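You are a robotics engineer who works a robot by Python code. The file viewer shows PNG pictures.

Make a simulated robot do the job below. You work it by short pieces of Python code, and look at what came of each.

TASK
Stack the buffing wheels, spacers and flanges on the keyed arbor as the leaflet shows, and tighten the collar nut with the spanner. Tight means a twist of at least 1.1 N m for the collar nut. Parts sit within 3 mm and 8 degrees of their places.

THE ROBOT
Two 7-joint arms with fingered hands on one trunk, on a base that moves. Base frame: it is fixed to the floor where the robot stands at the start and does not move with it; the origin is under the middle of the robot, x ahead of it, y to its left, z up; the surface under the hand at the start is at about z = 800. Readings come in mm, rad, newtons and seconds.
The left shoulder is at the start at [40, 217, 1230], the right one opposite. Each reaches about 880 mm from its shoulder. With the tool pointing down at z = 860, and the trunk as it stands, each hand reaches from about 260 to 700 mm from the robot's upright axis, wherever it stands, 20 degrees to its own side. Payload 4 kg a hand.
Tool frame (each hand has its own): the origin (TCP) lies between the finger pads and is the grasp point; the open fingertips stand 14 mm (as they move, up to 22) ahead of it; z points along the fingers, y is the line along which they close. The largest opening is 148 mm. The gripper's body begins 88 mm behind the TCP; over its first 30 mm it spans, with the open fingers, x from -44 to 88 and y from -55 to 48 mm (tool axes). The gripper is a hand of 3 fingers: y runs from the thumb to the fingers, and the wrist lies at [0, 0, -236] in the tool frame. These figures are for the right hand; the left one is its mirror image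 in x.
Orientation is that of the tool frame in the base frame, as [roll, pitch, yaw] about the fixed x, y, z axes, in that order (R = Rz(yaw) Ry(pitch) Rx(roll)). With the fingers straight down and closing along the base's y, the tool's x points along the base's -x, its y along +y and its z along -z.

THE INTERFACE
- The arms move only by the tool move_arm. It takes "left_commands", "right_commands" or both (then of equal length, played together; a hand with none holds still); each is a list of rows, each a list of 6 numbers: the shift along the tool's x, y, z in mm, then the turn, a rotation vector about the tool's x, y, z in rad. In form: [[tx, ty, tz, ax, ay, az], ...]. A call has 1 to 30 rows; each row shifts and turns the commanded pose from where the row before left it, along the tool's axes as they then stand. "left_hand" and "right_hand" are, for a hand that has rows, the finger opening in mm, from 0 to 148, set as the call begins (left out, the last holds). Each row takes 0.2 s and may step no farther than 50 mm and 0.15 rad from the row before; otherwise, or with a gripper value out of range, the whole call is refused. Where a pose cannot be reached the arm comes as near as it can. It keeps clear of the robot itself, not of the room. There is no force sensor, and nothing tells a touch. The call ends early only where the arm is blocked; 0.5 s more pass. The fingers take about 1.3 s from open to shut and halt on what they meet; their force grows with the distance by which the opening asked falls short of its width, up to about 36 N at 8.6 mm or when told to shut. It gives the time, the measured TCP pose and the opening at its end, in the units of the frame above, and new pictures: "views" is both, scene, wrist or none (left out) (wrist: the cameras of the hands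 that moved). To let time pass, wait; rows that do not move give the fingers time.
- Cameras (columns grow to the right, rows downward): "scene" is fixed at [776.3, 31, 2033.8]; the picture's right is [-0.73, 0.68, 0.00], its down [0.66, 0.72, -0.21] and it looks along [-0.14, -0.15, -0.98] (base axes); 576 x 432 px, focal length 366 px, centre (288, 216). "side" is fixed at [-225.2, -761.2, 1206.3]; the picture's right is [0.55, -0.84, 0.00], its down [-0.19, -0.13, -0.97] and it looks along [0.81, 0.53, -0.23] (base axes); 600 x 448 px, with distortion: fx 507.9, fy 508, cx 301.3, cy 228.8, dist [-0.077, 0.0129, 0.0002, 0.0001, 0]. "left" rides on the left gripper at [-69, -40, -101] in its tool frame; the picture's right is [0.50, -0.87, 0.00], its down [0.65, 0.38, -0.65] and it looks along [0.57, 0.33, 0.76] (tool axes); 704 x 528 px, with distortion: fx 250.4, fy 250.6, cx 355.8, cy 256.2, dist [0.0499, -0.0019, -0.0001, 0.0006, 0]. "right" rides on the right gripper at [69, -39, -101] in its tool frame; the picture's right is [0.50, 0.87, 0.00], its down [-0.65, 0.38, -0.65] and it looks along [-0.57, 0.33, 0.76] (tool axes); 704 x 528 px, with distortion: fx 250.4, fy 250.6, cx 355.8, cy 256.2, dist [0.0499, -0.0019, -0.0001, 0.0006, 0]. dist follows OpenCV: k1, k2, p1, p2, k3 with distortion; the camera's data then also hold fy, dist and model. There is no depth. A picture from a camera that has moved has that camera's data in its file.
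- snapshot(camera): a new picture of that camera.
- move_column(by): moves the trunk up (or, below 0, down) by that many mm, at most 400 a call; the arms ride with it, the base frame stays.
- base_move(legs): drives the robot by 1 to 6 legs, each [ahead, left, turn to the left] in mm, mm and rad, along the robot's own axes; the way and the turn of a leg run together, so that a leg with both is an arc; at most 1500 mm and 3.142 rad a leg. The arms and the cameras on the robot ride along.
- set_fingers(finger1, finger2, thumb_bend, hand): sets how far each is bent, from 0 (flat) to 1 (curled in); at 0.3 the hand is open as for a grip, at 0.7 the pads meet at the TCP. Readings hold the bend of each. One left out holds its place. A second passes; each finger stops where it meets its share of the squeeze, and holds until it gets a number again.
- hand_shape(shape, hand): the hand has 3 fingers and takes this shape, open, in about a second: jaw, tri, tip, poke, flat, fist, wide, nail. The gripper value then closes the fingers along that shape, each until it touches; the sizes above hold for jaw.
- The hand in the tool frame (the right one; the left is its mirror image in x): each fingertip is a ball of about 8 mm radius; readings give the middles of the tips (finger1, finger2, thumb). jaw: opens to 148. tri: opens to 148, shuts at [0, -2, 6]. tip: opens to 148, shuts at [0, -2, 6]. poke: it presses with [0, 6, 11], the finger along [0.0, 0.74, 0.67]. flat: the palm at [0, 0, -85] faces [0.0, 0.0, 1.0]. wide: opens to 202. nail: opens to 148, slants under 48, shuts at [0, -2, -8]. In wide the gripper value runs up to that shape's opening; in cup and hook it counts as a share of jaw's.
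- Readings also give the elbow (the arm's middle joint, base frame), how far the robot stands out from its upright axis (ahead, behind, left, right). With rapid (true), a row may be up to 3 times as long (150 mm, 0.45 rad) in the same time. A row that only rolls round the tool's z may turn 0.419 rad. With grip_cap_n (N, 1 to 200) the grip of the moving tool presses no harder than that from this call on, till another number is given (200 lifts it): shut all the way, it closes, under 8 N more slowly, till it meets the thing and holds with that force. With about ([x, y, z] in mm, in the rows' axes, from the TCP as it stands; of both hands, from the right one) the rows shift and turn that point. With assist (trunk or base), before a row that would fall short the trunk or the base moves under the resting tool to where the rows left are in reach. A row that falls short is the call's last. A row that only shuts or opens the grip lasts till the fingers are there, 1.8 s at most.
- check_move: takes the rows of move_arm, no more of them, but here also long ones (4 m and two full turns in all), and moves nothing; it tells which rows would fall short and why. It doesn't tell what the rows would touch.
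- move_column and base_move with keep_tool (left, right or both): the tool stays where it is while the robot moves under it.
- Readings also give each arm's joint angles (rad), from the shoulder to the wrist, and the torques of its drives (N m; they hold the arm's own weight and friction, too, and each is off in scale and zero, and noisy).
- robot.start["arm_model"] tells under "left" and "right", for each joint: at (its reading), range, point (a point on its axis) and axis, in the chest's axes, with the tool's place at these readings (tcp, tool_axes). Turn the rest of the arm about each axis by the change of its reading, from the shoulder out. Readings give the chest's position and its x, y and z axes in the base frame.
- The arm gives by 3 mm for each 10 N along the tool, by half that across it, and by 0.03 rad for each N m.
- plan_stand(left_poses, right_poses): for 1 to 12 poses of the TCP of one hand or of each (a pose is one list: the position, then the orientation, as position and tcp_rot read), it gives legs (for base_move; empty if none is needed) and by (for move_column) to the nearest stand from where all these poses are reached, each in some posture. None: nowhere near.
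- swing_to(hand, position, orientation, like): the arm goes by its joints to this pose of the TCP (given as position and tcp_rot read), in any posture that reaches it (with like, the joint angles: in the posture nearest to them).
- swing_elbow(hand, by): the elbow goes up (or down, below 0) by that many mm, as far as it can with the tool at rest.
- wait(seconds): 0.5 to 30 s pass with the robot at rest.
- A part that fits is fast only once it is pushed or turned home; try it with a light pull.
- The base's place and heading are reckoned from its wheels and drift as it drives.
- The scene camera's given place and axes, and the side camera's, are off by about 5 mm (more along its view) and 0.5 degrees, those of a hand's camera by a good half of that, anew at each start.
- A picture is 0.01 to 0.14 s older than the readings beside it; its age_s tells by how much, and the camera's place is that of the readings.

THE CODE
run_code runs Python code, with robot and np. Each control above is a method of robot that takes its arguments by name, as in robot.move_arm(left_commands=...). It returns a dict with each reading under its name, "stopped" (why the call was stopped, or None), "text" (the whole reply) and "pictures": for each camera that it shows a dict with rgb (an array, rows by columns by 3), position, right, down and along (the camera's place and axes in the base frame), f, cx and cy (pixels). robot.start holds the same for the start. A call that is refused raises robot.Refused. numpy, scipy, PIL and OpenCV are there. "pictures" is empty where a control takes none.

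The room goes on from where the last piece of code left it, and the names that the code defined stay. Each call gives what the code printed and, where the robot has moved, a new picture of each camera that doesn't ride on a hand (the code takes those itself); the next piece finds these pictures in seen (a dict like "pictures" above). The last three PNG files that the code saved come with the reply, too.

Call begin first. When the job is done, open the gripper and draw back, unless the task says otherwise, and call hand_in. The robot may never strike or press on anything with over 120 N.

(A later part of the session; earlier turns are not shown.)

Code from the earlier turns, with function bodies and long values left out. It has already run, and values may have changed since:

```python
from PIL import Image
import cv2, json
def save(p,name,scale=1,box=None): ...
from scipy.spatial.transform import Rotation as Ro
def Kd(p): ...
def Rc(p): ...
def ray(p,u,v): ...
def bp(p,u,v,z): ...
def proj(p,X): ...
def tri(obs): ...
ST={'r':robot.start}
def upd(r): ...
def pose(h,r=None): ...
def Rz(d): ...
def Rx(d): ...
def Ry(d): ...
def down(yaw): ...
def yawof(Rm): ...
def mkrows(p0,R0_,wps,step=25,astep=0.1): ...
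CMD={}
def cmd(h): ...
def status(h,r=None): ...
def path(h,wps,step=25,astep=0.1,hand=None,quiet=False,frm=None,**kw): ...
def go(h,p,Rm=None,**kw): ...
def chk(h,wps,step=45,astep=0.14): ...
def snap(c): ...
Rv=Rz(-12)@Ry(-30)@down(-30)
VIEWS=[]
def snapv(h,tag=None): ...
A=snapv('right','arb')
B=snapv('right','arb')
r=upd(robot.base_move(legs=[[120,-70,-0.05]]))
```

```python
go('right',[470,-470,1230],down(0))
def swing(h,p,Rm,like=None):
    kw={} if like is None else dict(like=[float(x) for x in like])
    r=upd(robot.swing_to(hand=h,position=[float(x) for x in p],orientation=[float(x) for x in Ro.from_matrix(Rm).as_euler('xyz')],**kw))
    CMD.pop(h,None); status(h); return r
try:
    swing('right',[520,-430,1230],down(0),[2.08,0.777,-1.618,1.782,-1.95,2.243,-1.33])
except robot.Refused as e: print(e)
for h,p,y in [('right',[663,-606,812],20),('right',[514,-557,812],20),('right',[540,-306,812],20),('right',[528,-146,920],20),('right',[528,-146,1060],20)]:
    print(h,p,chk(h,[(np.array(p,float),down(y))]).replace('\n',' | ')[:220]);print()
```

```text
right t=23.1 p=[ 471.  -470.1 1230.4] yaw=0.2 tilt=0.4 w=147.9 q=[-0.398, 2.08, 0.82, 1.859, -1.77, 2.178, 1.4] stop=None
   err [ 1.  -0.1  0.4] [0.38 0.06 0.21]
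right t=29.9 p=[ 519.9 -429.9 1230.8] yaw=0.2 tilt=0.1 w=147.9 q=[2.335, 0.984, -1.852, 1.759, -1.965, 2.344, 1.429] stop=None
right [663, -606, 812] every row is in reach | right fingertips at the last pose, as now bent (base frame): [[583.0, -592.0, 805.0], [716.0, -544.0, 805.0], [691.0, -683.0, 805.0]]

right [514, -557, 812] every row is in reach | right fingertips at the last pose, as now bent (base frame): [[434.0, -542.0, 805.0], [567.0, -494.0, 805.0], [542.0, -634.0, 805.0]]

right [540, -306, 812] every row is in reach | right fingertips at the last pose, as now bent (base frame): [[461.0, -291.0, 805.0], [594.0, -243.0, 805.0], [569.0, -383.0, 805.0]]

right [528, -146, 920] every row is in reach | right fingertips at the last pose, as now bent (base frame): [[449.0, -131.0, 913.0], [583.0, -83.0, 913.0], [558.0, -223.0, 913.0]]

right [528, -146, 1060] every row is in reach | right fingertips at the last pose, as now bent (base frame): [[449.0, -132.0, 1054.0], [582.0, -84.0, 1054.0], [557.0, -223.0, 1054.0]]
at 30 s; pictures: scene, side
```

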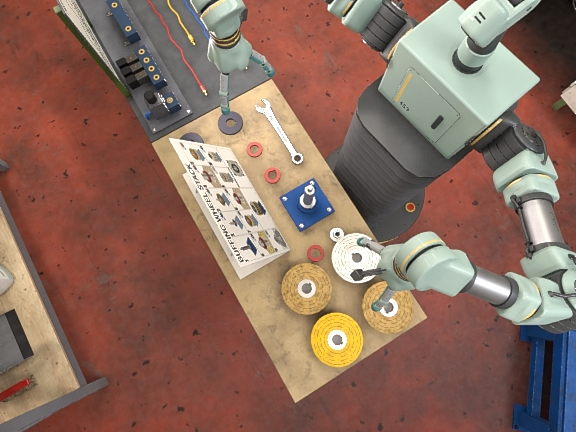

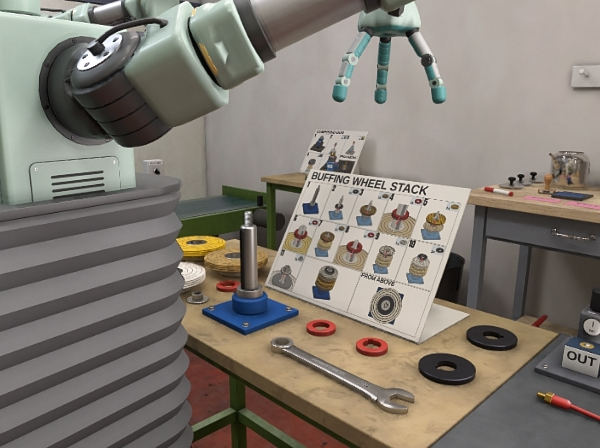

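```python
VIEWS=[]
go('left',[560,250,1150],down(0),quiet=True)
for p,y in [([528,-146,1050],-30),([528,-146,1050],30),([528,-146,1050],90),([528,-146,1050],150),([528,-146,1050],210),([500,-180,1120],120),([490,-120,1045],0)]:
    go('right',p,down(y),step=35,astep=0.14)
    robot.wait(seconds=0.5); upd(robot.wait(seconds=0.5))
    snapv('right','arb')
def sheet(ims,name,cols=3):
    w=max(i.width for i in ims);h=max(i.height for i in ims);rows=(len(ims)+cols-1)//cols
    S=Image.new('RGB',(w*cols,h*rows))
    for k,i in enumerate(ims): S.paste(i,((k%cols)*w,(k//cols)*h))
    S.save(name)
sheet([Image.fromarray(v['rgb']).crop((180,20,540,320)) for v in VIEWS],'a.png',4)
```

```text
right t=35.3 p=[ 529.2 -145.9 1050. ] yaw=-30.0 tilt=0.2 w=147.9 q=[1.707, 0.41, -1.543, 1.995, -2.061, 1.943, 3.0] stop=None
   err [1.2 0.1 0. ] [-0.11 -0.14  0.  ]
right t=38.4 p=[ 530.3 -146.6 1050.2] yaw=29.9 tilt=0.1 w=147.9 q=[1.792, 0.403, -1.649, 1.983, -1.953, 1.812, 1.997] stop=None
   err [ 2.3 -0.6  0.2] [-0.08 -0.05 -0.11]
right t=41.5 p=[ 531.2 -145.7 1051.1] yaw=89.9 tilt=0.1 w=147.9 q=[1.861, 0.398, -1.733, 1.988, -1.868, 1.702, 0.984] stop=None
   err [3.2 0.3 1.1] [ 0.06  0.03 -0.07]
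right t=44.6 p=[ 529.3 -145.5 1049.8] yaw=150.0 tilt=0.2 w=147.9 q=[1.915, 0.387, -1.805, 1.986, -1.801, 1.621, -0.045] stop=None
   err [ 1.3  0.5 -0.2] [-0.12  0.2  -0.02]
right t=47.7 p=[ 529.7 -145.4 1049.8] yaw=-150.1 tilt=0.2 w=147.9 q=[1.955, 0.379, -1.859, 1.988, -1.751, 1.553, -1.079] stop=None
   err [ 1.7  0.6 -0.2] [ 0.21  0.05 -0.09]
right t=51.6 p=[ 500.2 -179.2 1121.2] yaw=120.0 tilt=0.0 w=147.9 q=[2.066, 0.497, -1.74, 2.068, -1.682, 1.724, 0.405] stop=None
   err [0.2 0.8 1.2] [ 0.02 -0.03 -0.05]
right t=56.1 p=[ 491.9 -118.3 1044.8] yaw=-0.1 tilt=0.2 w=147.9 q=[1.798, 0.337, -1.651, 2.091, -1.937, 1.758, 2.717] stop=None
   err [ 1.9  1.7 -0.2] [ 0.21 -0.11 -0.15]
at 57 s; pictures: scene, side, a.png
```

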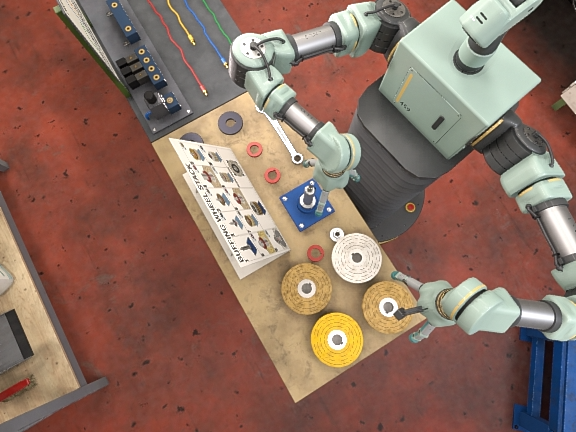

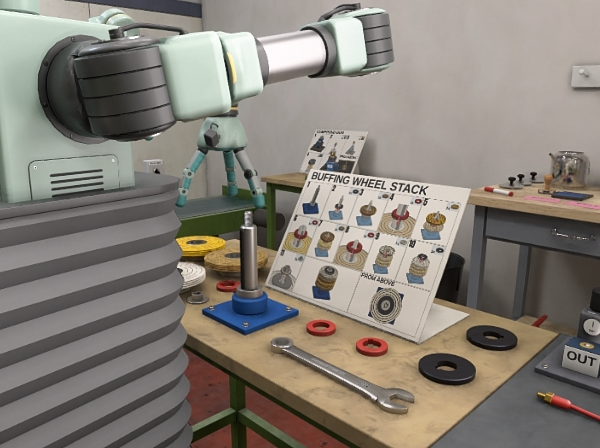

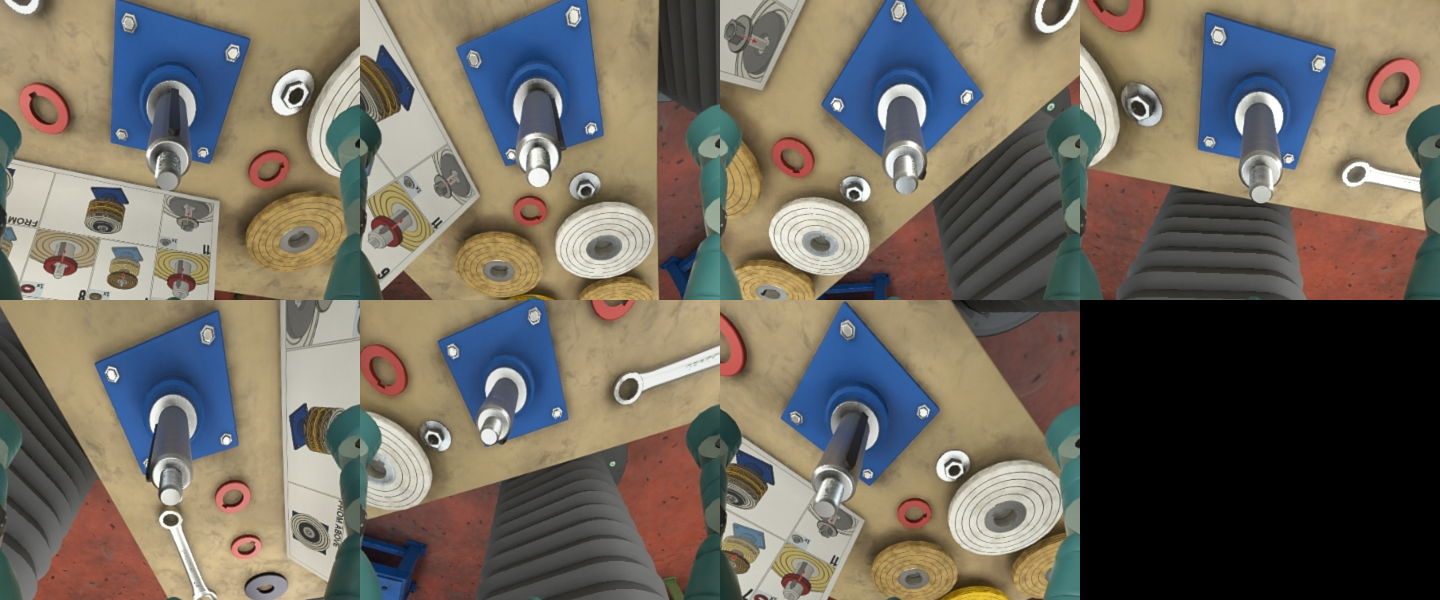

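```python
from scipy import ndimage as ndi
from scipy.optimize import least_squares
from PIL import ImageDraw
def zoom(p,c,half=30,s=8,pts=(),curves=(),grid=True,gain=None):
    hx,hy=(half,half) if np.isscalar(half) else half
    x0=int(round(c[0]))-hx;y0=int(round(c[1]))-hy
    rgb=p['rgb']
    if gain: rgb=(255*(rgb/255.)**gain).astype(np.uint8)
    im=Image.fromarray(rgb).crop((x0,y0,x0+2*hx,y0+2*hy)).resize((2*hx*s,2*hy*s),Image.BICUBIC)
    d=ImageDraw.Draw(im)
    f=lambda q:((q[0]-x0+.5)*s,(q[1]-y0+.5)*s)
    if grid:
        g=10 if s>=5 else 20
        for x in range((x0//g+1)*g,x0+2*hx,g):
            X=f((x,0))[0]; d.line([(X,0),(X,8)],fill=(0,255,0)); d.text((X-8,9),str(x),fill=(0,255,0))
        for y in range((y0//g+1)*g,y0+2*hy,g):
            Y=f((0,y))[1]; d.line([(0,Y),(8,Y)],fill=(0,255,0)); d.text((10,Y-5),str(y),fill=(0,255,0))
    for q in pts:
        X,Y=f(q); d.line([(X-4,Y),(X+4,Y)],fill=(255,0,255)); d.line([(X,Y-4),(X,Y+4)],fill=(255,0,255))
    for cv in curves:
        for q in cv:
            X,Y=f(q); d.ellipse([X-1,Y-1,X+1,Y+1],fill=(0,255,0))
    return im
def bolts(p,guess):
    rgb=p['rgb'].astype(float); out=[]
    for g in guess:
        u,v=proj(p,g)[0]
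        x0,y0=int(u)-16,int(v)-16
        if x0<0 or y0<0 or x0+33>704 or y0+33>528: out.append(None); continue
        w=rgb[y0:y0+33,x0:x0+33]
        blue=(w[...,2]-w[...,0])>32
        nb=ndi.binary_fill_holes(~blue & (w[...,2]>w[...,0]-12))
        lab,n=ndi.label(ndi.binary_opening(nb,iterations=2))
        best=None
        for k in range(1,n+1):
            m=lab==k
            if m[0].any() or m[-1].any() or m[:,0].any() or m[:,-1].any() or m.sum()<30: continue
            cy,cx=ndi.center_of_mass(m)
            if np.hypot(cx-16,cy-16)<10: best=(x0+cx,y0+cy)
        out.append(best)
    return out
v=VIEWS[0]
G=[bp(v,180+x,20+y,812) for x,y in [(129,21),(233,53),(203,153),(122,134)]]
print(G)
ims=[]
for v in VIEWS:
    v['bolts']=bolts(v,G); print(v['bolts'])
    ims.append(zoom(v,proj(v,[528,-146,1008])[0],24,7))
sheet(ims,'a.png',4)
```

```text
[array([ 459.11, -193.3 ,  812.  ]), array([484.21, -84.51, 812.  ]), array([ 593.28, -108.26,  812.  ]), array([ 568.12, -216.69,  812.  ])]
[(np.float64(308.8834080717489), np.float64(42.609865470852014)), (np.float64(412.0268817204301), np.float64(72.56451612903226)), (np.float64(382.4938271604938), np.float64(172.06172839506172)), (np.float64(301.6), np.float64(154.07368421052632))]
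[(np.float64(392.90393013100436), np.float64(36.109170305676855)), (np.float64(410.55670103092785), np.float64(147.98969072164948)), None, (np.float64(293.70414201183434), np.float64(78.76331360946746))]
[(np.float64(426.3622047244094), np.float64(116.73228346456693)), None, (np.float64(297.0243902439024), np.float64(124.2439024390244)), (np.float64(358.37860082304525), np.float64(30.810699588477366))]
[(np.float64(387.8611111111111), np.float64(178.08333333333334)), (np.float64(309.3132530120482), np.float64(161.49397590361446)), (np.float64(318.125), np.float64(55.32692307692308)), (np.float64(418.1547619047619), np.float64(82.83928571428572))]
[None, (np.float64(291.8525641025641), np.float64(93.62179487179488)), (np.float64(387.1706161137441), np.float64(54.27014218009479)), (np.float64(405.7362637362637), np.float64(158.87912087912088))]
[(np.float64(376.5405405405405), np.float64(132.21621621621622)), None, (np.float64(272.9836065573771), np.float64(70.94262295081967)), (np.float64(353.96875), np.float64(35.58125))]
[(np.float64(307.40552995391704), np.float64(49.60829493087557)), (np.float64(382.6910569105691), np.float64(131.2439024390244)), (np.float64(327.3521126760563), np.float64(193.73239436619718)), (np.float64(256.1909090909091), np.float64(137.64545454545456))]
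at 57 s; pictures: a.png
```

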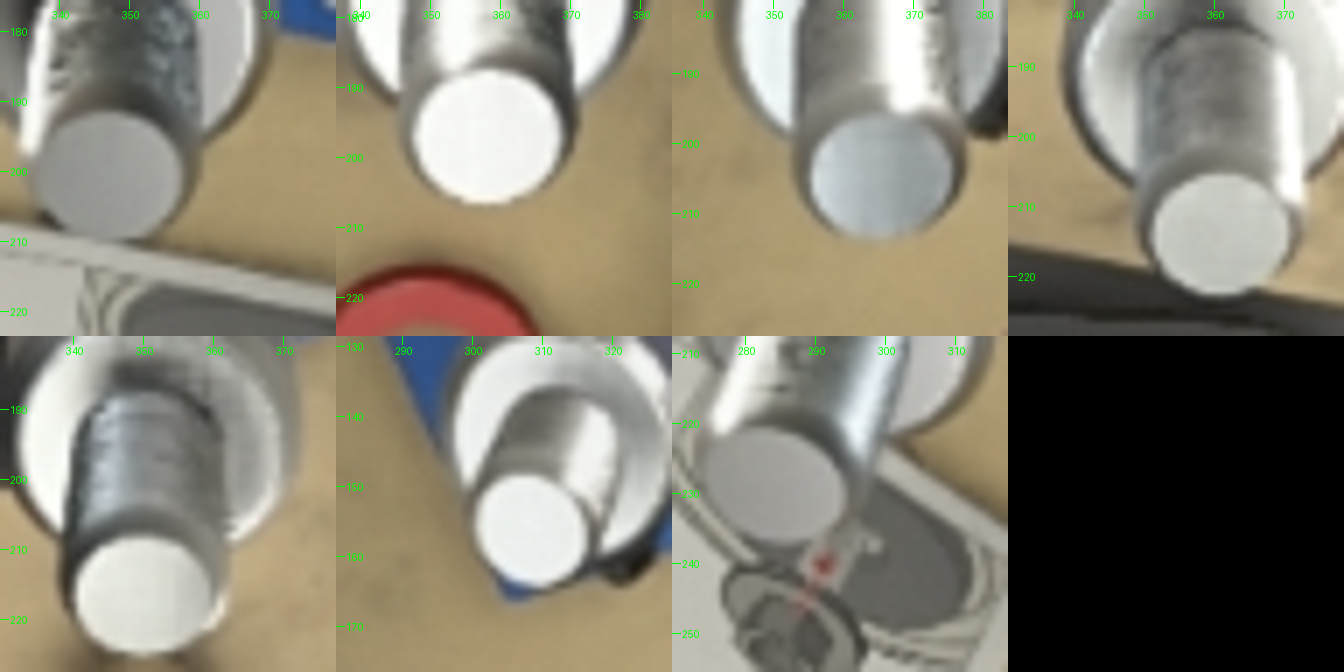

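```python
def unz(c,half,s,X,Y):
    hx,hy=(half,half) if np.isscalar(half) else half
    return (X/s-.5+int(round(c[0]))-hx, Y/s-.5+int(round(c[1]))-hy)
for v,(X,Y) in zip(VIEWS,[(108,176),(151,136),(209,175),(213,234),(142,259),(195,194),(104,148)]):
    v['top']=unz(proj(v,[528,-146,1008])[0],24,7,X,Y)
    P,Rm=v['pose']; print(Rm.T@(v['position']-P), (Rm.T@Rc(v)).round(4).T.ravel()*100)
NOM={}
def nominal(views):
    t=np.mean([v['pose'][1].T@(v['position']-v['pose'][0]) for v in views],0)
    Rm=Ro.from_matrix([v['pose'][1].T@Rc(v) for v in views]).mean().as_matrix()
    return t,Rm
NOM['right']=nominal(VIEWS)
def mkcam(v,he,dp=None,ps=None):
    P,Rm=ps or v['pose']
    if dp is not None: P=P+dp[:3]; Rm=Ro.from_rotvec(dp[3:]).as_matrix()@Rm
    q=dict(v); C=Rm@he[1]
    q['position']=P+Rm@he[0]; q['right'],q['down'],q['along']=C.T; q['pose']=(P,Rm)
    return q
def BA(views,h,X0,fixX=False):
    n=len(views); m=len(X0)
    def un(x):
        he=(NOM[h][0]+x[:3],NOM[h][1]@Ro.from_rotvec(x[3:6]).as_matrix())
        return he,x[6:6+3*m].reshape(m,3),x[6+3*m:].reshape(n,6)
    def f(x):
        he,X,D=un(x); res=[x[:3]/3,x[3:6]/0.006,(D[:,:3]/0.7).ravel(),(D[:,3:]/0.002).ravel()]
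        for v,d in zip(views,D):
            uv=proj(mkcam(v,he,d),X)
            for k,o in enumerate(list(v['bolts'])+[v['top']]):
                if o is not None: res.append((uv[k]-o)/0.5)
        return np.concatenate(res)
    s=least_squares(f,np.r_[np.zeros(6),np.ravel(X0),np.zeros(6*n)],x_scale='jac')
    he,X,D=un(s.x); cov=np.linalg.inv(s.jac.T@s.jac); sdv=np.sqrt(np.diag(cov))
    print('he',s.x[:3],np.degrees(s.x[3:6]),'sd',sdv[:3],np.degrees(sdv[3:6])); print(X,sdv[6:6+3*m].reshape(m,3)[-1]); print(np.c_[D[:,:3],np.degrees(D[:,3:])]); print('rms px',0.5*np.sqrt(np.mean(s.fun[6+6*n:]**2)))
    return he,X,D
HE={}
HE['right'],XR,DR=BA(VIEWS,'right',G+[np.array([528,-146,1008.])])
print(XR[:4].mean(0),[np.linalg.norm(XR[i]-XR[(i+1)%4]) for i in range(4)],[np.degrees(np.arctan2(*(XR[(i+1)%4]-XR[i])[1::-1])) for i in range(4)])
VR=list(VIEWS)
```

```text
[  67.54  -40.13 -100.79] [ 50.13  86.53  -0.32 -65.4   37.64 -65.61 -56.65  33.1   75.46]
[  67.64  -40.18 -100.54] [ 49.96  86.62  -0.14 -65.68  37.79 -65.25 -56.47  32.7   75.78]
[  69.05  -38.82 -101.59] [ 49.93  86.64   0.28 -65.43  37.92 -65.43 -56.8   32.49  75.62]
[  69.48  -38.95 -102.3 ] [ 49.89  86.67  -0.04 -65.54  37.69 -65.45 -56.71  32.68  75.6 ]
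[  68.24  -39.55 -101.79] [ 49.92  86.66   0.05 -65.54  37.8  -65.4  -56.69  32.62  75.66]
[  69.38  -39.94 -100.28] [ 49.99  86.62   0.1  -65.36  37.79 -65.57 -56.83  32.71  75.5 ]
[ 69.1  -40.12 -99.73] [ 49.92  86.65   0.28 -65.49  37.93 -65.36 -56.74  32.46  75.68]
he [ 0.45  1.78 -0.02] [ 0.16 -0.04  0.05] sd [1.12 0.73 3.  ] [0.19 0.21 0.24]
[[ 458.43 -192.72  808.26]
 [ 482.38  -84.04  809.07]
 [ 590.9  -107.89  809.46]
 [ 567.19 -216.59  809.  ]
 [ 524.67 -150.21 1012.61]] [0.33 0.33 3.48]
[[-0.05 -0.38 -0.2   0.03 -0.03  0.01]
 [ 0.2   0.41  0.37 -0.01  0.04 -0.  ]
 [-0.39  0.26  0.06  0.04 -0.03  0.  ]
 [ 0.22 -0.   -0.01 -0.03 -0.01 -0.02]
 [ 0.2  -0.08  0.02  0.01 -0.01  0.01]
 [ 0.16 -0.07 -0.08  0.02  0.01  0.  ]
 [-0.34 -0.14 -0.17 -0.06  0.01 -0.03]]
rms px 0.10992720751430762
[ 524.72 -150.31  808.95] [np.float64(111.2961640331836), np.float64(111.10972324955091), np.float64(111.26287110650604), np.float64(111.35070777572236)] [np.float64(77.57377339136305), np.float64(-12.394212720878238), np.float64(-102.30304824846573), np.float64(167.62196615691747)]
at 57 s; pictures: none, as the robot has not moved
```

```python
a=snap('right');b=snap('right');print(a['position'],b['position'],VR[-1]['position'])
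for i in range(3):
    r=robot.wait(seconds=0.5); print(r['right_position'],r['right_tcp_rot'],snap('right')['position'])
def pose_from_cam(v,h):
    C=Rc(v); U,_,Vt=np.linalg.svd(C); C=U@Vt
    Rm=C@NOM[h][1].T; return np.array(v['position'])-Rm@NOM[h][0],Rm
V2=[dict(v,pose=pose_from_cam(v,'right')) for v in VR]
_=BA(V2,'right',XR)
for v,w in zip(VR,V2): print(v['pose'][0],w['pose'][0])
```

```text
[ 423.1 -158.3 1144.3] [ 423.1 -158.3 1144.3] [ 423.1 -158.3 1144.3]
[492.4, -118.2, 1044.7] [3.14, 0.001, 3.139] [ 423.1 -158.4 1144.3]
[492.4, -118.2, 1044.7] [3.14, 0.001, 3.137] [ 423.2 -158.4 1144.3]
[492.4, -118.2, 1044.7] [3.14, 0.001, 3.137] [ 423.2 -158.4 1144.3]
he [ 0.53  1.57 -0.12] [ 0.06  0.04 -0.08] sd [1.12 0.73 3.  ] [0.19 0.22 0.24]
[[ 459.28 -192.98  811.65]
 [ 482.63  -85.04  811.74]
 [ 590.54 -108.35  812.09]
 [ 567.19 -216.4   811.88]
 [ 524.64 -150.76 1013.38]] [0.33 0.33 3.47]
[[-0.79 -0.65 -0.27 -0.04  0.06  0.  ]
 [-0.16  0.56  0.28  0.01 -0.01  0.  ]
 [-0.11  0.05 -0.2   0.02  0.02 -0.  ]
 [ 0.14  0.47 -0.32  0.01  0.02 -0.01]
 [ 0.48 -0.32 -0.09 -0.03 -0.03  0.02]
 [-0.05 -0.26  0.1  -0.01 -0.04 -0.  ]
 [ 0.49  0.15  0.51  0.03 -0.02  0.  ]]
rms px 0.10764059282163178
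[ 529.2 -145.8 1050. ] [ 530.15 -146.24 1049.97]
[ 530.2 -146.5 1050.2] [ 531.04 -146.58 1049.54]
[ 531.2 -145.8 1051.1] [ 530.6  -146.09 1051.68]
[ 529.3 -145.4 1049.8] [ 529.66 -146.45 1051.11]
[ 529.8 -145.6 1049.8] [ 529.5  -145.82 1050.54]
[ 500.5 -179.2 1121.1] [ 500.98 -179.58 1120.51]
[ 492.4 -118.2 1044.7] [ 491.99 -118.94 1043.35]
at 59 s; pictures: scene, side
```

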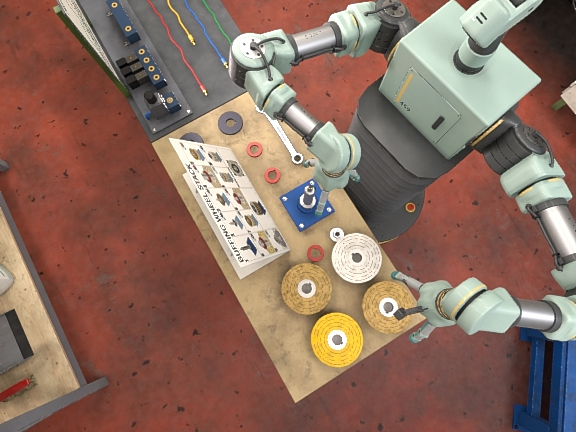

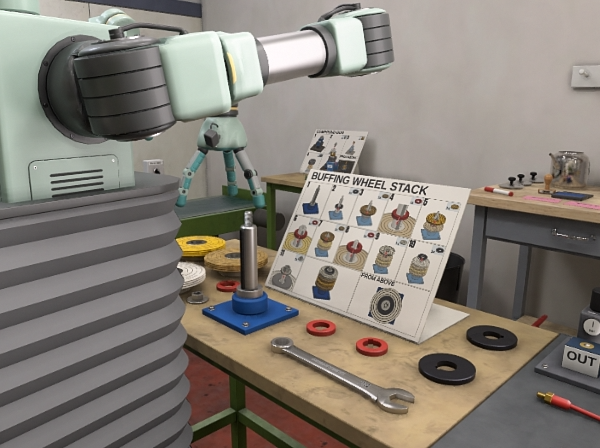

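```python
def avgpose(v,h):
    P1,R1=v['pose']; P2,R2=pose_from_cam(v,h)
    return (P1+P2)/2, Ro.from_matrix([R1,R2]).mean().as_matrix()
def look(h,tag=None):
    upd(robot.wait(seconds=0.5)); v=snapv(h,tag)
    if h in NOM: v['pose']=avgpose(v,h)
    return v
for v in VR: v['pose']=avgpose(v,'right')
VR2=[]
for p,Rm in [([520,-150,1085],Rx(22)@down(60)),([520,-150,1085],Ry(-22)@down(60)),([440,-230,1050],down(15)),([540,-60,1060],down(130))]:
    go('right',p,Rm,step=35,astep=0.14); VR2.append(look('right'))
go('right',[500,-420,1100],down(60),step=35,astep=0.14)
VL=[]
for p,Rm in [([525,-150,1055],down(0)),([525,-150,1055],down(-60)),([525,-150,1055],down(-120)),([525,-150,1055],down(-180)),([520,-150,1090],Rx(-22)@down(-120)),([520,-150,1090],Ry(-22)@down(-120)),([440,-100,1050],down(-170)),([540,-60,1060],down(-100))]:
    go('left',p,Rm,step=35,astep=0.14); VL.append(look('left'))
NOM['left']=nominal(VL); print(NOM)
for v in VL: v['pose']=avgpose(v,'left')
TOP=np.array([524.7,-150.4,1012.8])
ims=[]
for v in VR2+VL:
    v['bolts']=bolts(v,XR[:4]); print([b is not None for b in v['bolts']])
    ims.append(zoom(v,proj(v,TOP)[0],24,7))
sheet(ims,'a.png',4)
```

```text
right t=60.9 p=[ 522.9 -150.9 1084.9] yaw=59.7 tilt=22.0 w=147.9 q=[1.758, 0.667, -1.545, 2.096, -1.731, 1.471, 1.477] stop=None
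   err [ 2.9 -0.9 -0.1] [-0.04 -0.02 -0.26]
right t=62.8 p=[ 522.4 -149.  1085.7] yaw=59.6 tilt=22.1 w=147.9 q=[2.018, 0.403, -1.752, 2.314, -2.154, 1.677, 1.892] stop=None
   err [2.4 1.  0.7] [ 0.   -0.07 -0.4 ]
right t=65.3 p=[ 441.8 -230.6 1049.4] yaw=14.9 tilt=0.2 w=147.9 q=[1.831, 0.681, -1.63, 2.396, -1.925, 1.799, 2.403] stop=None
   err [ 1.8 -0.6 -0.6] [ 0.23 -0.06 -0.13]
right t=69.3 p=[ 541.2  -60.1 1060.5] yaw=129.9 tilt=0.2 w=147.9 q=[1.911, 0.154, -1.773, 1.787, -1.763, 1.627, 0.337] stop=None
   err [ 1.2 -0.1  0.5] [-0.12 -0.22 -0.13]
right t=72.7 p=[ 501.6 -421.  1100.5] yaw=60.0 tilt=0.3 w=147.9 q=[2.183, 1.107, -1.976, 2.065, -1.894, 1.916, 0.761] stop=None
   err [ 1.6 -1.   0.5] [-0.03 -0.29 -0.03]
left t=75.6 p=[ 525.5 -149.4 1053.7] yaw=0.2 tilt=0.1 w=147.8 q=[1.695, 0.103, -1.52, 1.768, -2.082, 1.96, -0.489] stop=None
   err [ 0.5  0.6 -1.3] [-0.03  0.06  0.21]
left t=78.3 p=[ 524.7 -149.7 1053.7] yaw=-60.1 tilt=0.1 w=147.8 q=[1.775, 0.099, -1.621, 1.766, -1.95, 1.815, -1.487] stop=None
   err [-0.3  0.3 -1.3] [ 0.03  0.06 -0.14]
left t=80.9 p=[ 523.5 -151.4 1053.8] yaw=-120.1 tilt=0.2 w=147.8 q=[1.854, 0.093, -1.698, 1.765, -1.838, 1.707, -2.503] stop=None
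   err [-1.5 -1.4 -1.2] [ 0.07 -0.21 -0.13]
left t=82.9 p=[ 523.6 -149.6 1053.6] yaw=-150.6 tilt=0.2 w=147.8 q=[2.026, 0.051, -1.913, 1.763, -1.566, 1.426, -3.002] stop=None
   err [-1.4  0.4 -1.4] [ 0.19 -0.13 29.39]
left t=85.6 p=[ 520.7 -152.3 1090.3] yaw=-90.8 tilt=22.0 w=147.8 q=[2.018, 0.274, -1.784, 2.094, -1.861, 1.194, -1.581] stop=None
   err [ 0.7 -2.3  0.3] [-0.01 -0.13 29.27]
left t=87.5 p=[ 521.2 -152.7 1089.8] yaw=-90.7 tilt=22.0 w=147.8 q=[2.224, -0.124, -1.936, 1.857, -1.747, 1.546, -1.744] stop=None
   err [ 1.2 -2.7 -0.2] [ 0.23  0.06 29.34]
left t=90.0 p=[ 424.4 -148.8 1049.9] yaw=-140.6 tilt=0.3 w=147.8 q=[2.053, 0.014, -1.819, 2.066, -1.618, 1.363, -2.44] stop=None
   err [-15.6 -48.8  -0.1] [ 0.23 -0.15 29.42]
left t=93.0 p=[ 493.6  -63.4 1059. ] yaw=-70.5 tilt=0.2 w=147.8 q=[2.072, 0.281, -1.915, 2.077, -1.627, 1.405, -1.506] stop=None
   err [-46.4  -3.4  -1. ] [-0.04 -0.21 29.55]
{'right': (array([  68.63,  -39.67, -101.  ]), array([[ 0.5 , -0.65, -0.57],
       [ 0.87,  0.38,  0.33],
       [ 0.  , -0.65,  0.76]])), 'left': (array([ -68.56,  -38.7 , -101.45]), array([[ 0.5 ,  0.66,  0.57],
       [-0.87,  0.38,  0.33],
       [ 0.  , -0.65,  0.76]]))}
[False, True, True, False]
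[True, True, False, True]
[True, True, False, True]
[False, True, True, True]
[True, True, True, True]
[True, False, True, True]
[True, True, False, True]
[True, True, True, True]
[True, True, False, True]
[False, True, False, False]
[True, True, True, True]
[False, True, True, False]
at 94 s; pictures: scene, side, a.png
```

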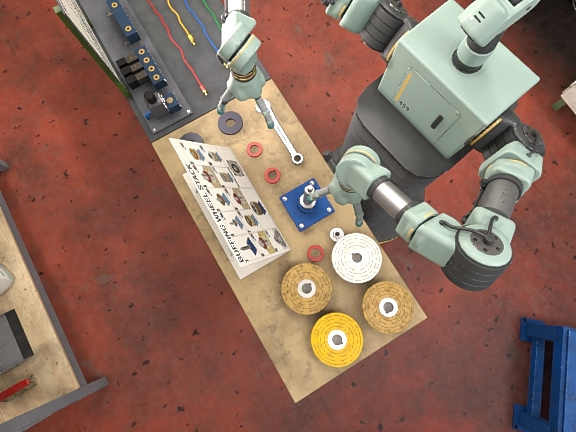

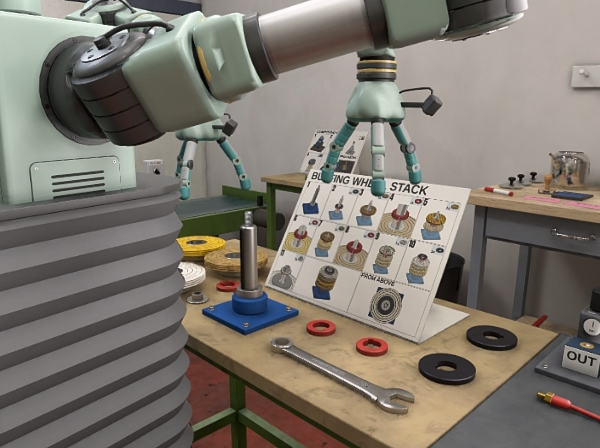

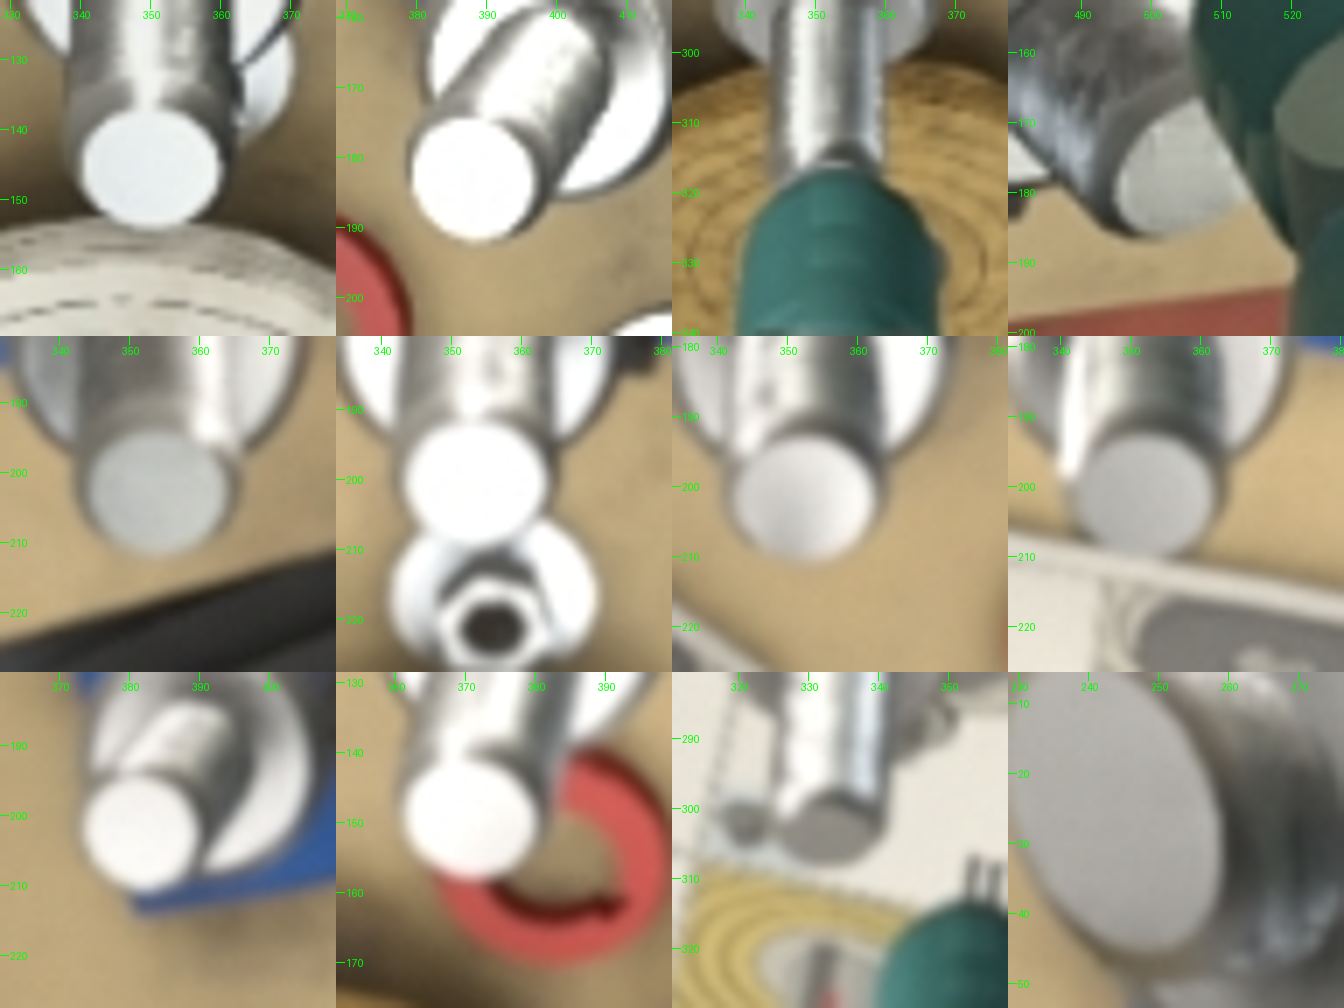

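```python
class Short(Exception): pass
def path(h,wps,step=25,astep=0.1,hand=None,quiet=False,frm=None,tol=5,atol=1.5,**kw):
    p0,R0_=frm or cmd(h)
    rows=mkrows(p0,R0_,wps,step,astep)
    p,Rm=p0.copy(),R0_.copy()
    for i in range(0,len(rows),30):
        a={h+'_commands':rows[i:i+30]}
        if hand is not None and i==0: a[h+'_hand']=float(hand)
        r=upd(robot.move_arm(**a,**kw))
        for row in rows[i:i+30]:
            p=p+Rm@np.array(row[:3]); Rm=Rm@Ro.from_rotvec(row[3:]).as_matrix()
        pm,Rmm=pose(h); e=pm-p; ea=np.degrees(Ro.from_matrix(Rmm@Rm.T).as_rotvec())
        extra=[l for l in r['text'].split('\n') if not l.startswith(('left_','right_','time','trunk travel','robot x','stands out','chest'))]
        if extra: print('NOTE',extra)
        if r['stopped'] or np.linalg.norm(e)>tol or np.linalg.norm(ea)>atol:
            status(h); print('   err',e,ea); CMD.pop(h,None); ST['lastcmd']=(p,Rm); raise Short(str(r['stopped']))
    CMD[h]=(p,Rm)
    if not quiet:
        status(h); print('   err',e,ea)
    return r
CMD.pop('left',None)
cs=[(151,168),(473-336,179),None,None,(158,493-336),(476-336,483-336),(804-672,498-336),(1146-1008,496-336),(140,832-672),(471-336,819-672),(827-672,827-672),None]
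for v,c in zip(VR2+VL,cs):
    v['top']=None if c is None else unz(proj(v,TOP)[0],24,7,*c)
HE['right'],XR,DR=BA(VR+VR2,'right',XR)
HE['left'],XL,DL=BA(VL,'left',XR)
```

```text
he [-0.01  1.86  0.01] [ 0.08  0.04 -0.08] sd [0.94 0.58 1.47] [0.16 0.14 0.15]
[[ 459.54 -192.55  813.17]
 [ 482.93  -85.25  813.88]
 [ 590.07 -108.51  814.05]
 [ 566.87 -215.84  813.67]
 [ 524.7  -150.48 1014.11]] [0.3 0.3 1.6]
[[-0.36 -0.54 -0.22 -0.01  0.01 -0.  ]
 [ 0.03  0.49  0.36  0.    0.02 -0.01]
 [-0.3   0.17 -0.07  0.02  0.   -0.  ]
 [ 0.11  0.2  -0.16 -0.02  0.01 -0.02]
 [ 0.3  -0.29 -0.04 -0.02 -0.01  0.01]
 [ 0.3  -0.1  -0.12  0.01 -0.02 -0.  ]
 [ 0.33 -0.23  0.26 -0.02 -0.02 -0.02]
 [-0.25  0.51  0.41  0.02  0.04  0.02]
 [-0.52 -0.58 -0.33 -0.03  0.   -0.  ]
 [-0.01  0.04 -0.07 -0.    0.    0.01]
 [ 0.37  0.33 -0.02  0.04 -0.04  0.03]]
rms px 0.09795205474346577
he [ 1.11 -2.23 -0.71] [-0.29  0.04  0.18] sd [0.98 0.73 1.51] [0.16 0.16 0.17]
[[ 459.39 -193.15  810.92]
 [ 483.11  -85.06  810.01]
 [ 590.35 -108.96  812.24]
 [ 566.82 -216.51  811.97]
 [ 524.77 -150.85 1012.37]] [0.47 0.44 1.69]
[[ 0.31  0.04 -0.32 -0.03  0.02  0.02]
 [ 0.3   0.07 -0.06  0.03 -0.03  0.  ]
 [-0.17  0.32  0.14  0.02  0.01 -0.  ]
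 [ 0.37 -0.43  0.18 -0.   -0.03  0.01]
 [-0.52 -0.16 -0.23 -0.01 -0.01 -0.01]
 [-0.17  0.41  0.01  0.02 -0.02 -0.01]
 [-0.02 -0.21  0.21 -0.01  0.05 -0.01]
 [-0.11 -0.05  0.07 -0.01  0.01 -0.02]]
rms px 0.14421657115543504
at 94 s; pictures: none, as the robot has not moved
```

```python
CR=[mkcam(v,HE['right'],d) for v,d in zip(VR+VR2,DR)]; CL=[mkcam(v,HE['left'],d) for v,d in zip(VL,DL)]
AX=np.array([524.75,-150.55])
def circ(c,r,z,n=48):
    a=np.linspace(0,2*np.pi,n,endpoint=False); return np.c_[c[0]+r*np.cos(a),c[1]+r*np.sin(a),np.full(n,z)]
ims=[]
for v in [CR[0],CR[1],CR[6],CR[9]]:
    ims.append(zoom(v,proj(v,[*AX,935])[0],(42,72),6,gain=0.7))
sheet(ims,'a.png',4)
ims=[]
for v in [CR[0],CR[1],CR[6],CR[9]]:
    ims.append(zoom(v,proj(v,[*AX,935])[0],(42,72),6,gain=0.7,curves=[proj(v,circ(AX,r,z,32)) for r,z in [(16,984),(25,860),(6.5,1014)]]))
sheet(ims,'b.png',4)
```

```text
at 94 s; pictures: none, as the robot has not moved
```

```python
import os,time
print(os.getcwd(),[(f,round(time.time()-os.path.getmtime(f))) for f in os.listdir('.') if f.endswith('png')])
Image.open('a.png').save('arb1.png'); Image.open('b.png').save('arb2.png')
```

```text
/workdir/runs/start0 [('r.png', 500), ('a.png', 10), ('s.png', 500), ('sc.png', 475), ('l.png', 501), ('b.png', 9)]
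at 94 s; pictures: none, as the robot has not moved
```

View /workdir/runs/start0/arb1.png

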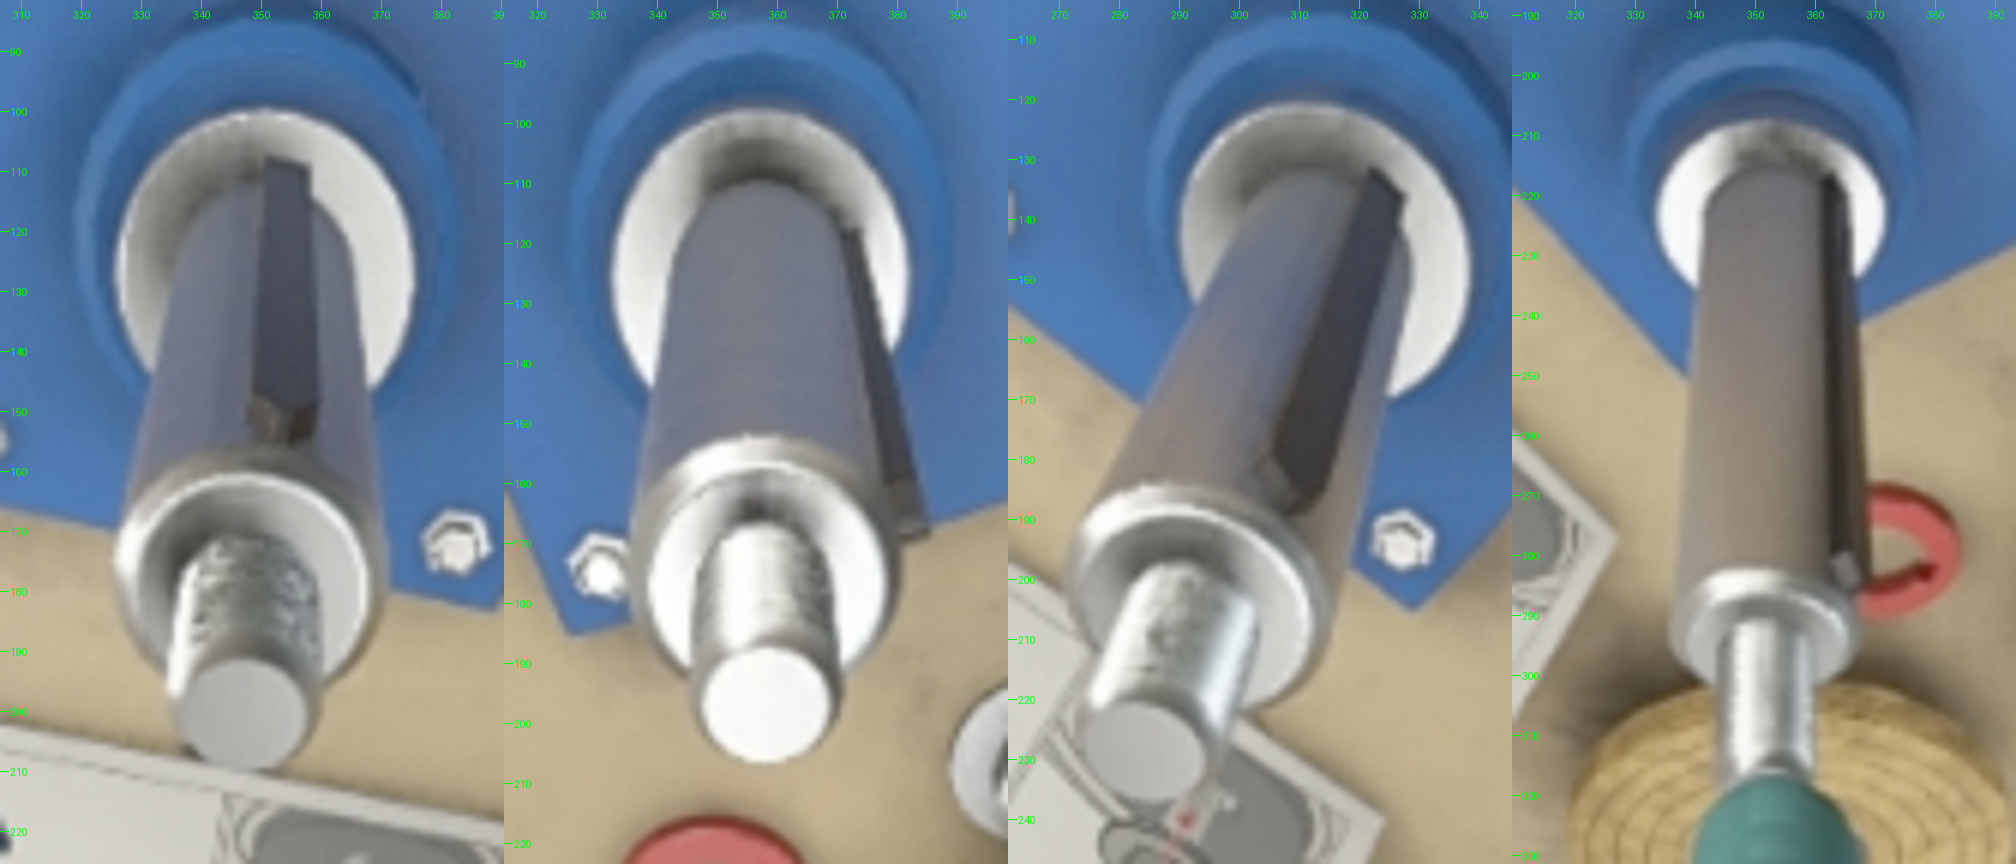

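View /workdir/runs/start0/arb2.png

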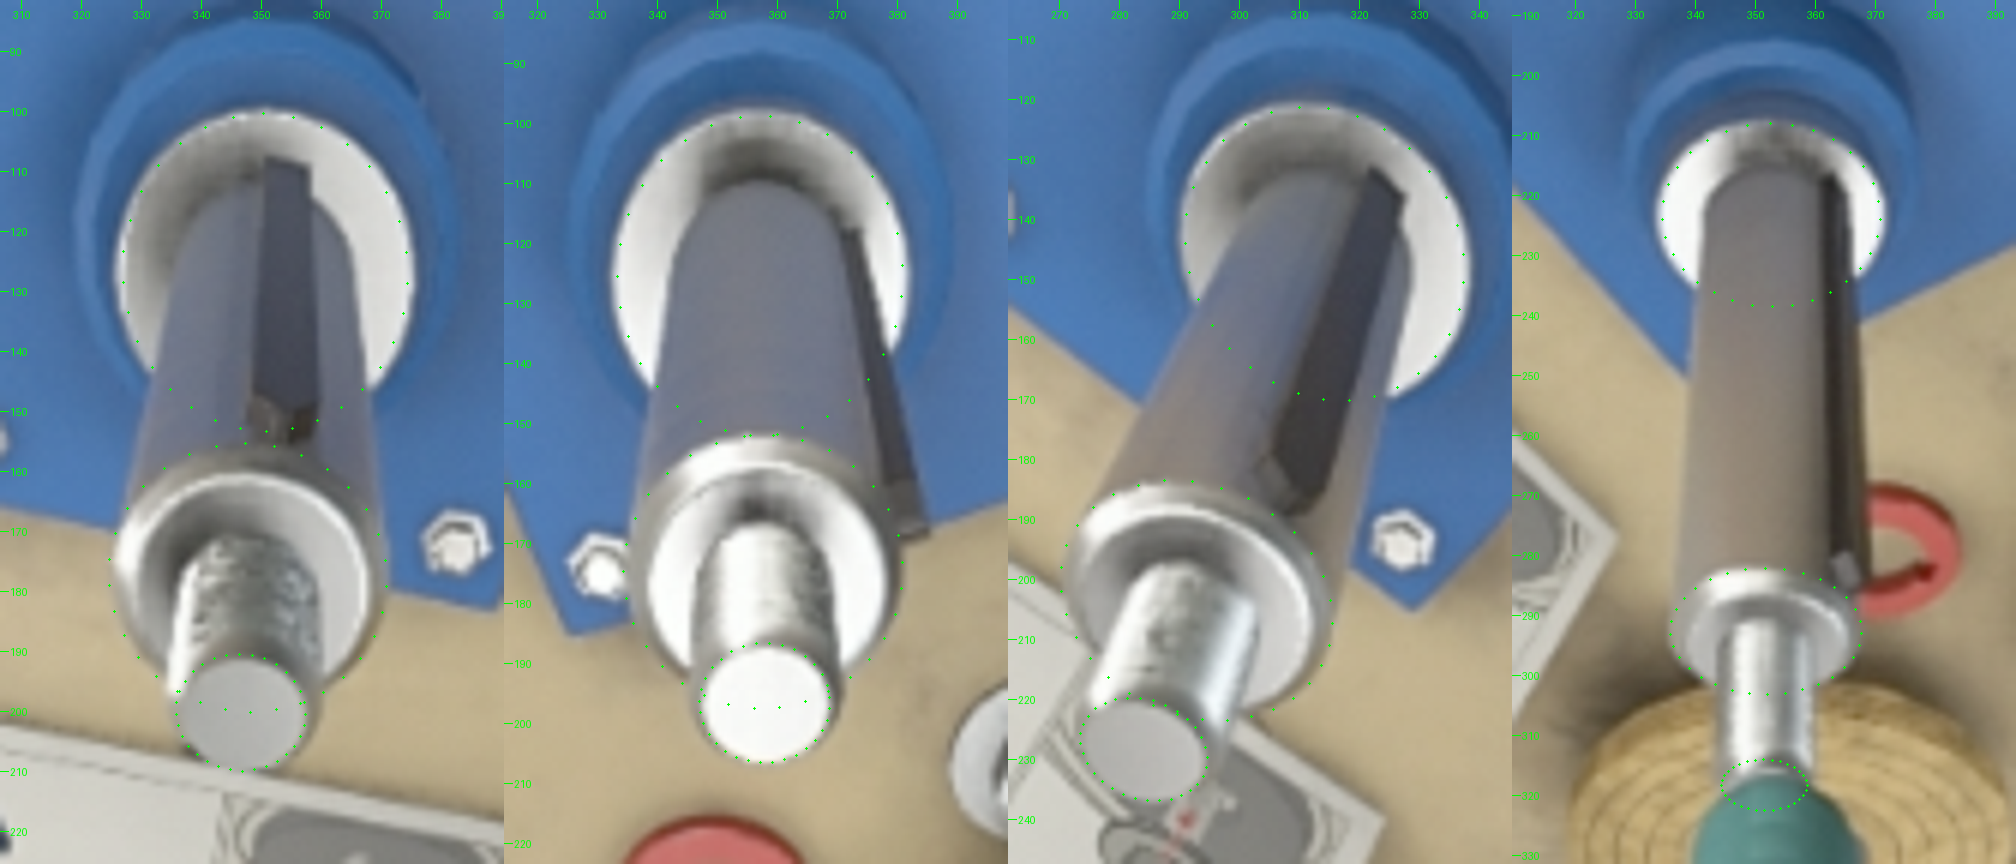

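```python
def pol(X,c=AX): d=np.array(X)[:2]-c[:2]; return round(float(np.linalg.norm(d)),1),round(float(np.degrees(np.arctan2(d[1],d[0]))),1)
for v,pts in [(CR[0],[(350.6,107.3),(358,108.7)]),(CR[6],[(321.8,131.3),(327.7,136.2)])]:
    Q=[bp(v,*q,860) for q in pts]; print([pol(q) for q in Q],pol((Q[0]+Q[1])/2),np.linalg.norm(Q[0]-Q[1]))
X,e=tri([(CR[0],353.3,152.2),(CR[1],385.2,167.8),(CR[6],309.2,188.3),(CR[9],367.8,284.7)]);print(X,pol(X),e)
go('left',[540,200,1100],down(-40),step=35,astep=0.14)
def cam(h):
    v=look(h); return mkcam(v,HE[h])
go('right',[511,-561,900],down(60),step=35); F1a=cam('right')
go('right',[511,-561,900],down(150),step=35,astep=0.14); F1b=cam('right')
sheet([Image.fromarray(v['rgb']) for v in (F1a,F1b)],'a.png',2)
```

```text
[(19.3, 179.7), (19.6, 157.4)] (19.1, 168.4) 7.522443455026899
[(18.5, 179.4), (18.9, 156.5)] (18.3, 167.8) 7.4279724541647845
[ 506.79 -146.16  982.69] (18.5, 166.3) [array([ 0.8, -0.6]), array([-1.3,  0.1]), array([-0.3, -1.8]), array([0. , 0.9])]
NOTE ["left joints allow a turn about the tool's z of: [1.222, -4.887]"]
left t=95.9 p=[ 538.2  200.2 1102.4] yaw=-40.1 tilt=0.2 w=147.8 q=[2.332, 0.953, -2.204, 2.077, -1.707, 1.676, -1.772] stop=None
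   err [-1.8  0.2  2.4] [ 0.19 -0.01 -0.08]
NOTE ["right joints allow a turn about the tool's z of: [2.443, -3.491]"]
right t=98.5 p=[ 513.2 -559.7  899.2] yaw=59.9 tilt=0.1 w=147.9 q=[1.756, 1.281, -2.119, 1.766, -1.995, 1.408, 0.546] stop=None
   err [ 2.2  1.3 -0.8] [ 0.   -0.11 -0.09]
NOTE ["right joints allow a turn about the tool's z of: [4.014, -1.92]"]
right t=102.1 p=[ 510.7 -559.9  900.5] yaw=150.0 tilt=0.1 w=147.9 q=[1.836, 1.278, -2.189, 1.772, -1.972, 1.419, -1.033] stop=None
   err [-0.3  1.1  0.5] [ 0.11  0.   -0.02]
at 103 s; pictures: scene, side, a.png
```

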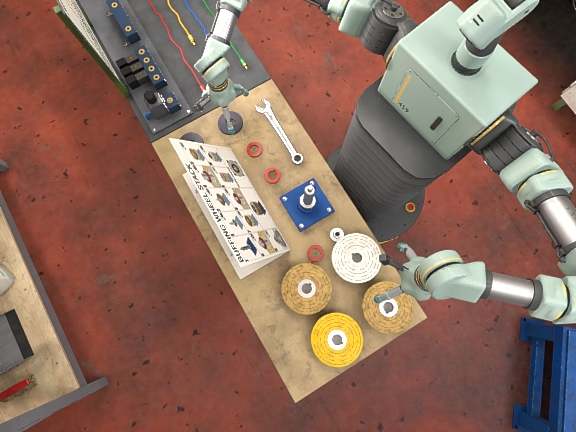

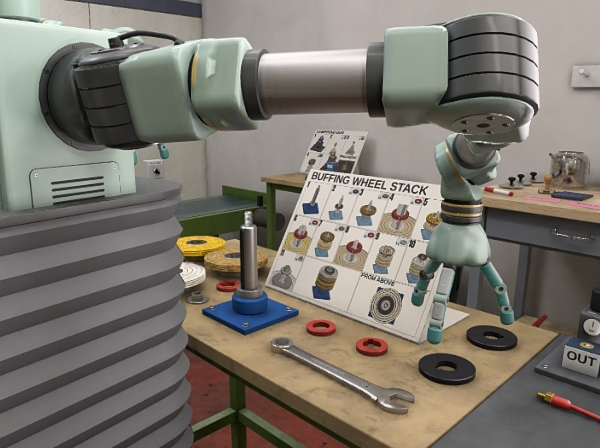

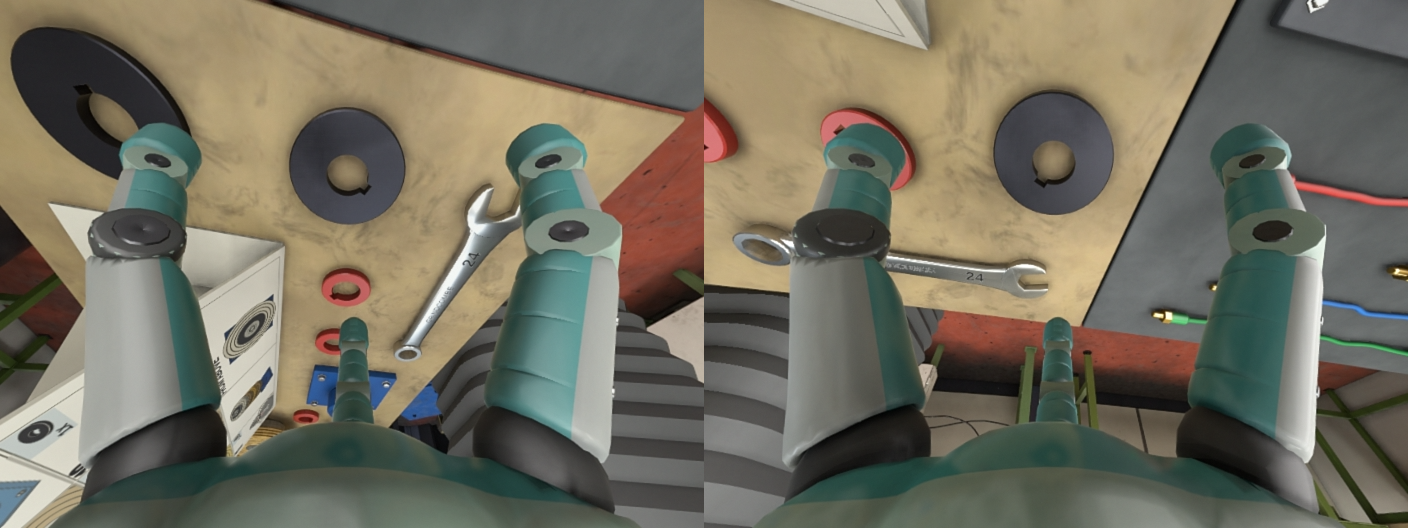

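```python
KEY=167.8
def ortho(v,c,z,half=50,s=6,gain=0.7,rings=(),ang=None,kr=(16.5,20.5,4.5),extra=()):
    # picture: right = +x, up = +y
    n=int(2*half*s); g=(np.arange(n)+.5)/s-half
    Xg,Yg=np.meshgrid(c[0]+g,c[1]-g)
    uv=proj(v,np.c_[Xg.ravel(),Yg.ravel(),np.full(n*n,z)]).astype(np.float32)
    im=cv2.remap(v['rgb'],uv[:,0].reshape(n,n),uv[:,1].reshape(n,n),cv2.INTER_CUBIC)
    im=Image.fromarray((255*(im/255.)**gain).astype(np.uint8)); d=ImageDraw.Draw(im)
    f=lambda x,y:((x+half)*s,(half-y)*s)
    def dot(x,y,col=(0,255,0)):
        X,Y=f(x,y); d.ellipse([X-1,Y-1,X+1,Y+1],fill=col)
    for r in rings:
        for a in np.radians(np.arange(0,360,10)): dot(r*np.cos(a),r*np.sin(a))
    X,Y=f(0,0); d.line([(X-5,Y),(X+5,Y)],fill=(255,0,255)); d.line([(X,Y-5),(X,Y+5)],fill=(255,0,255))
    if ang is not None:
        e=np.array([np.cos(np.radians(ang)),np.sin(np.radians(ang))]); t=np.array([-e[1],e[0]])
        r0=np.sqrt(kr[0]**2-kr[2]**2)
        d.line([f(*(e*r0+t*kr[2])),f(*(e*kr[1]+t*kr[2])),f(*(e*kr[1]-t*kr[2])),f(*(e*r0-t*kr[2]))],fill=(0,255,255))
    for q in extra: dot(q[0]-c[0],q[1]-c[1],(255,0,0))
    return im
def samp(v,X,img=None):
    uv=proj(v,X); img=v['rgb'].astype(np.float32) if img is None else img
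    return np.stack([ndi.map_coordinates(img[...,k],[uv[:,1],uv[:,0]],order=1,mode='nearest') for k in range(3)],1)
X,e=tri([(F1a,347.5,172),(F1b,1053.5-704,159)]); print(X,e)
sheet([ortho(v,X,X[2],50,7,0.6,rings=(16.5,40)) for v in (F1a,F1b)],'a.png',2)
```

```text
[ 518.13 -556.63  802.04] [array([0.2, 0.2]), array([ 0.2, -0.2])]
at 103 s; pictures: a.png
```

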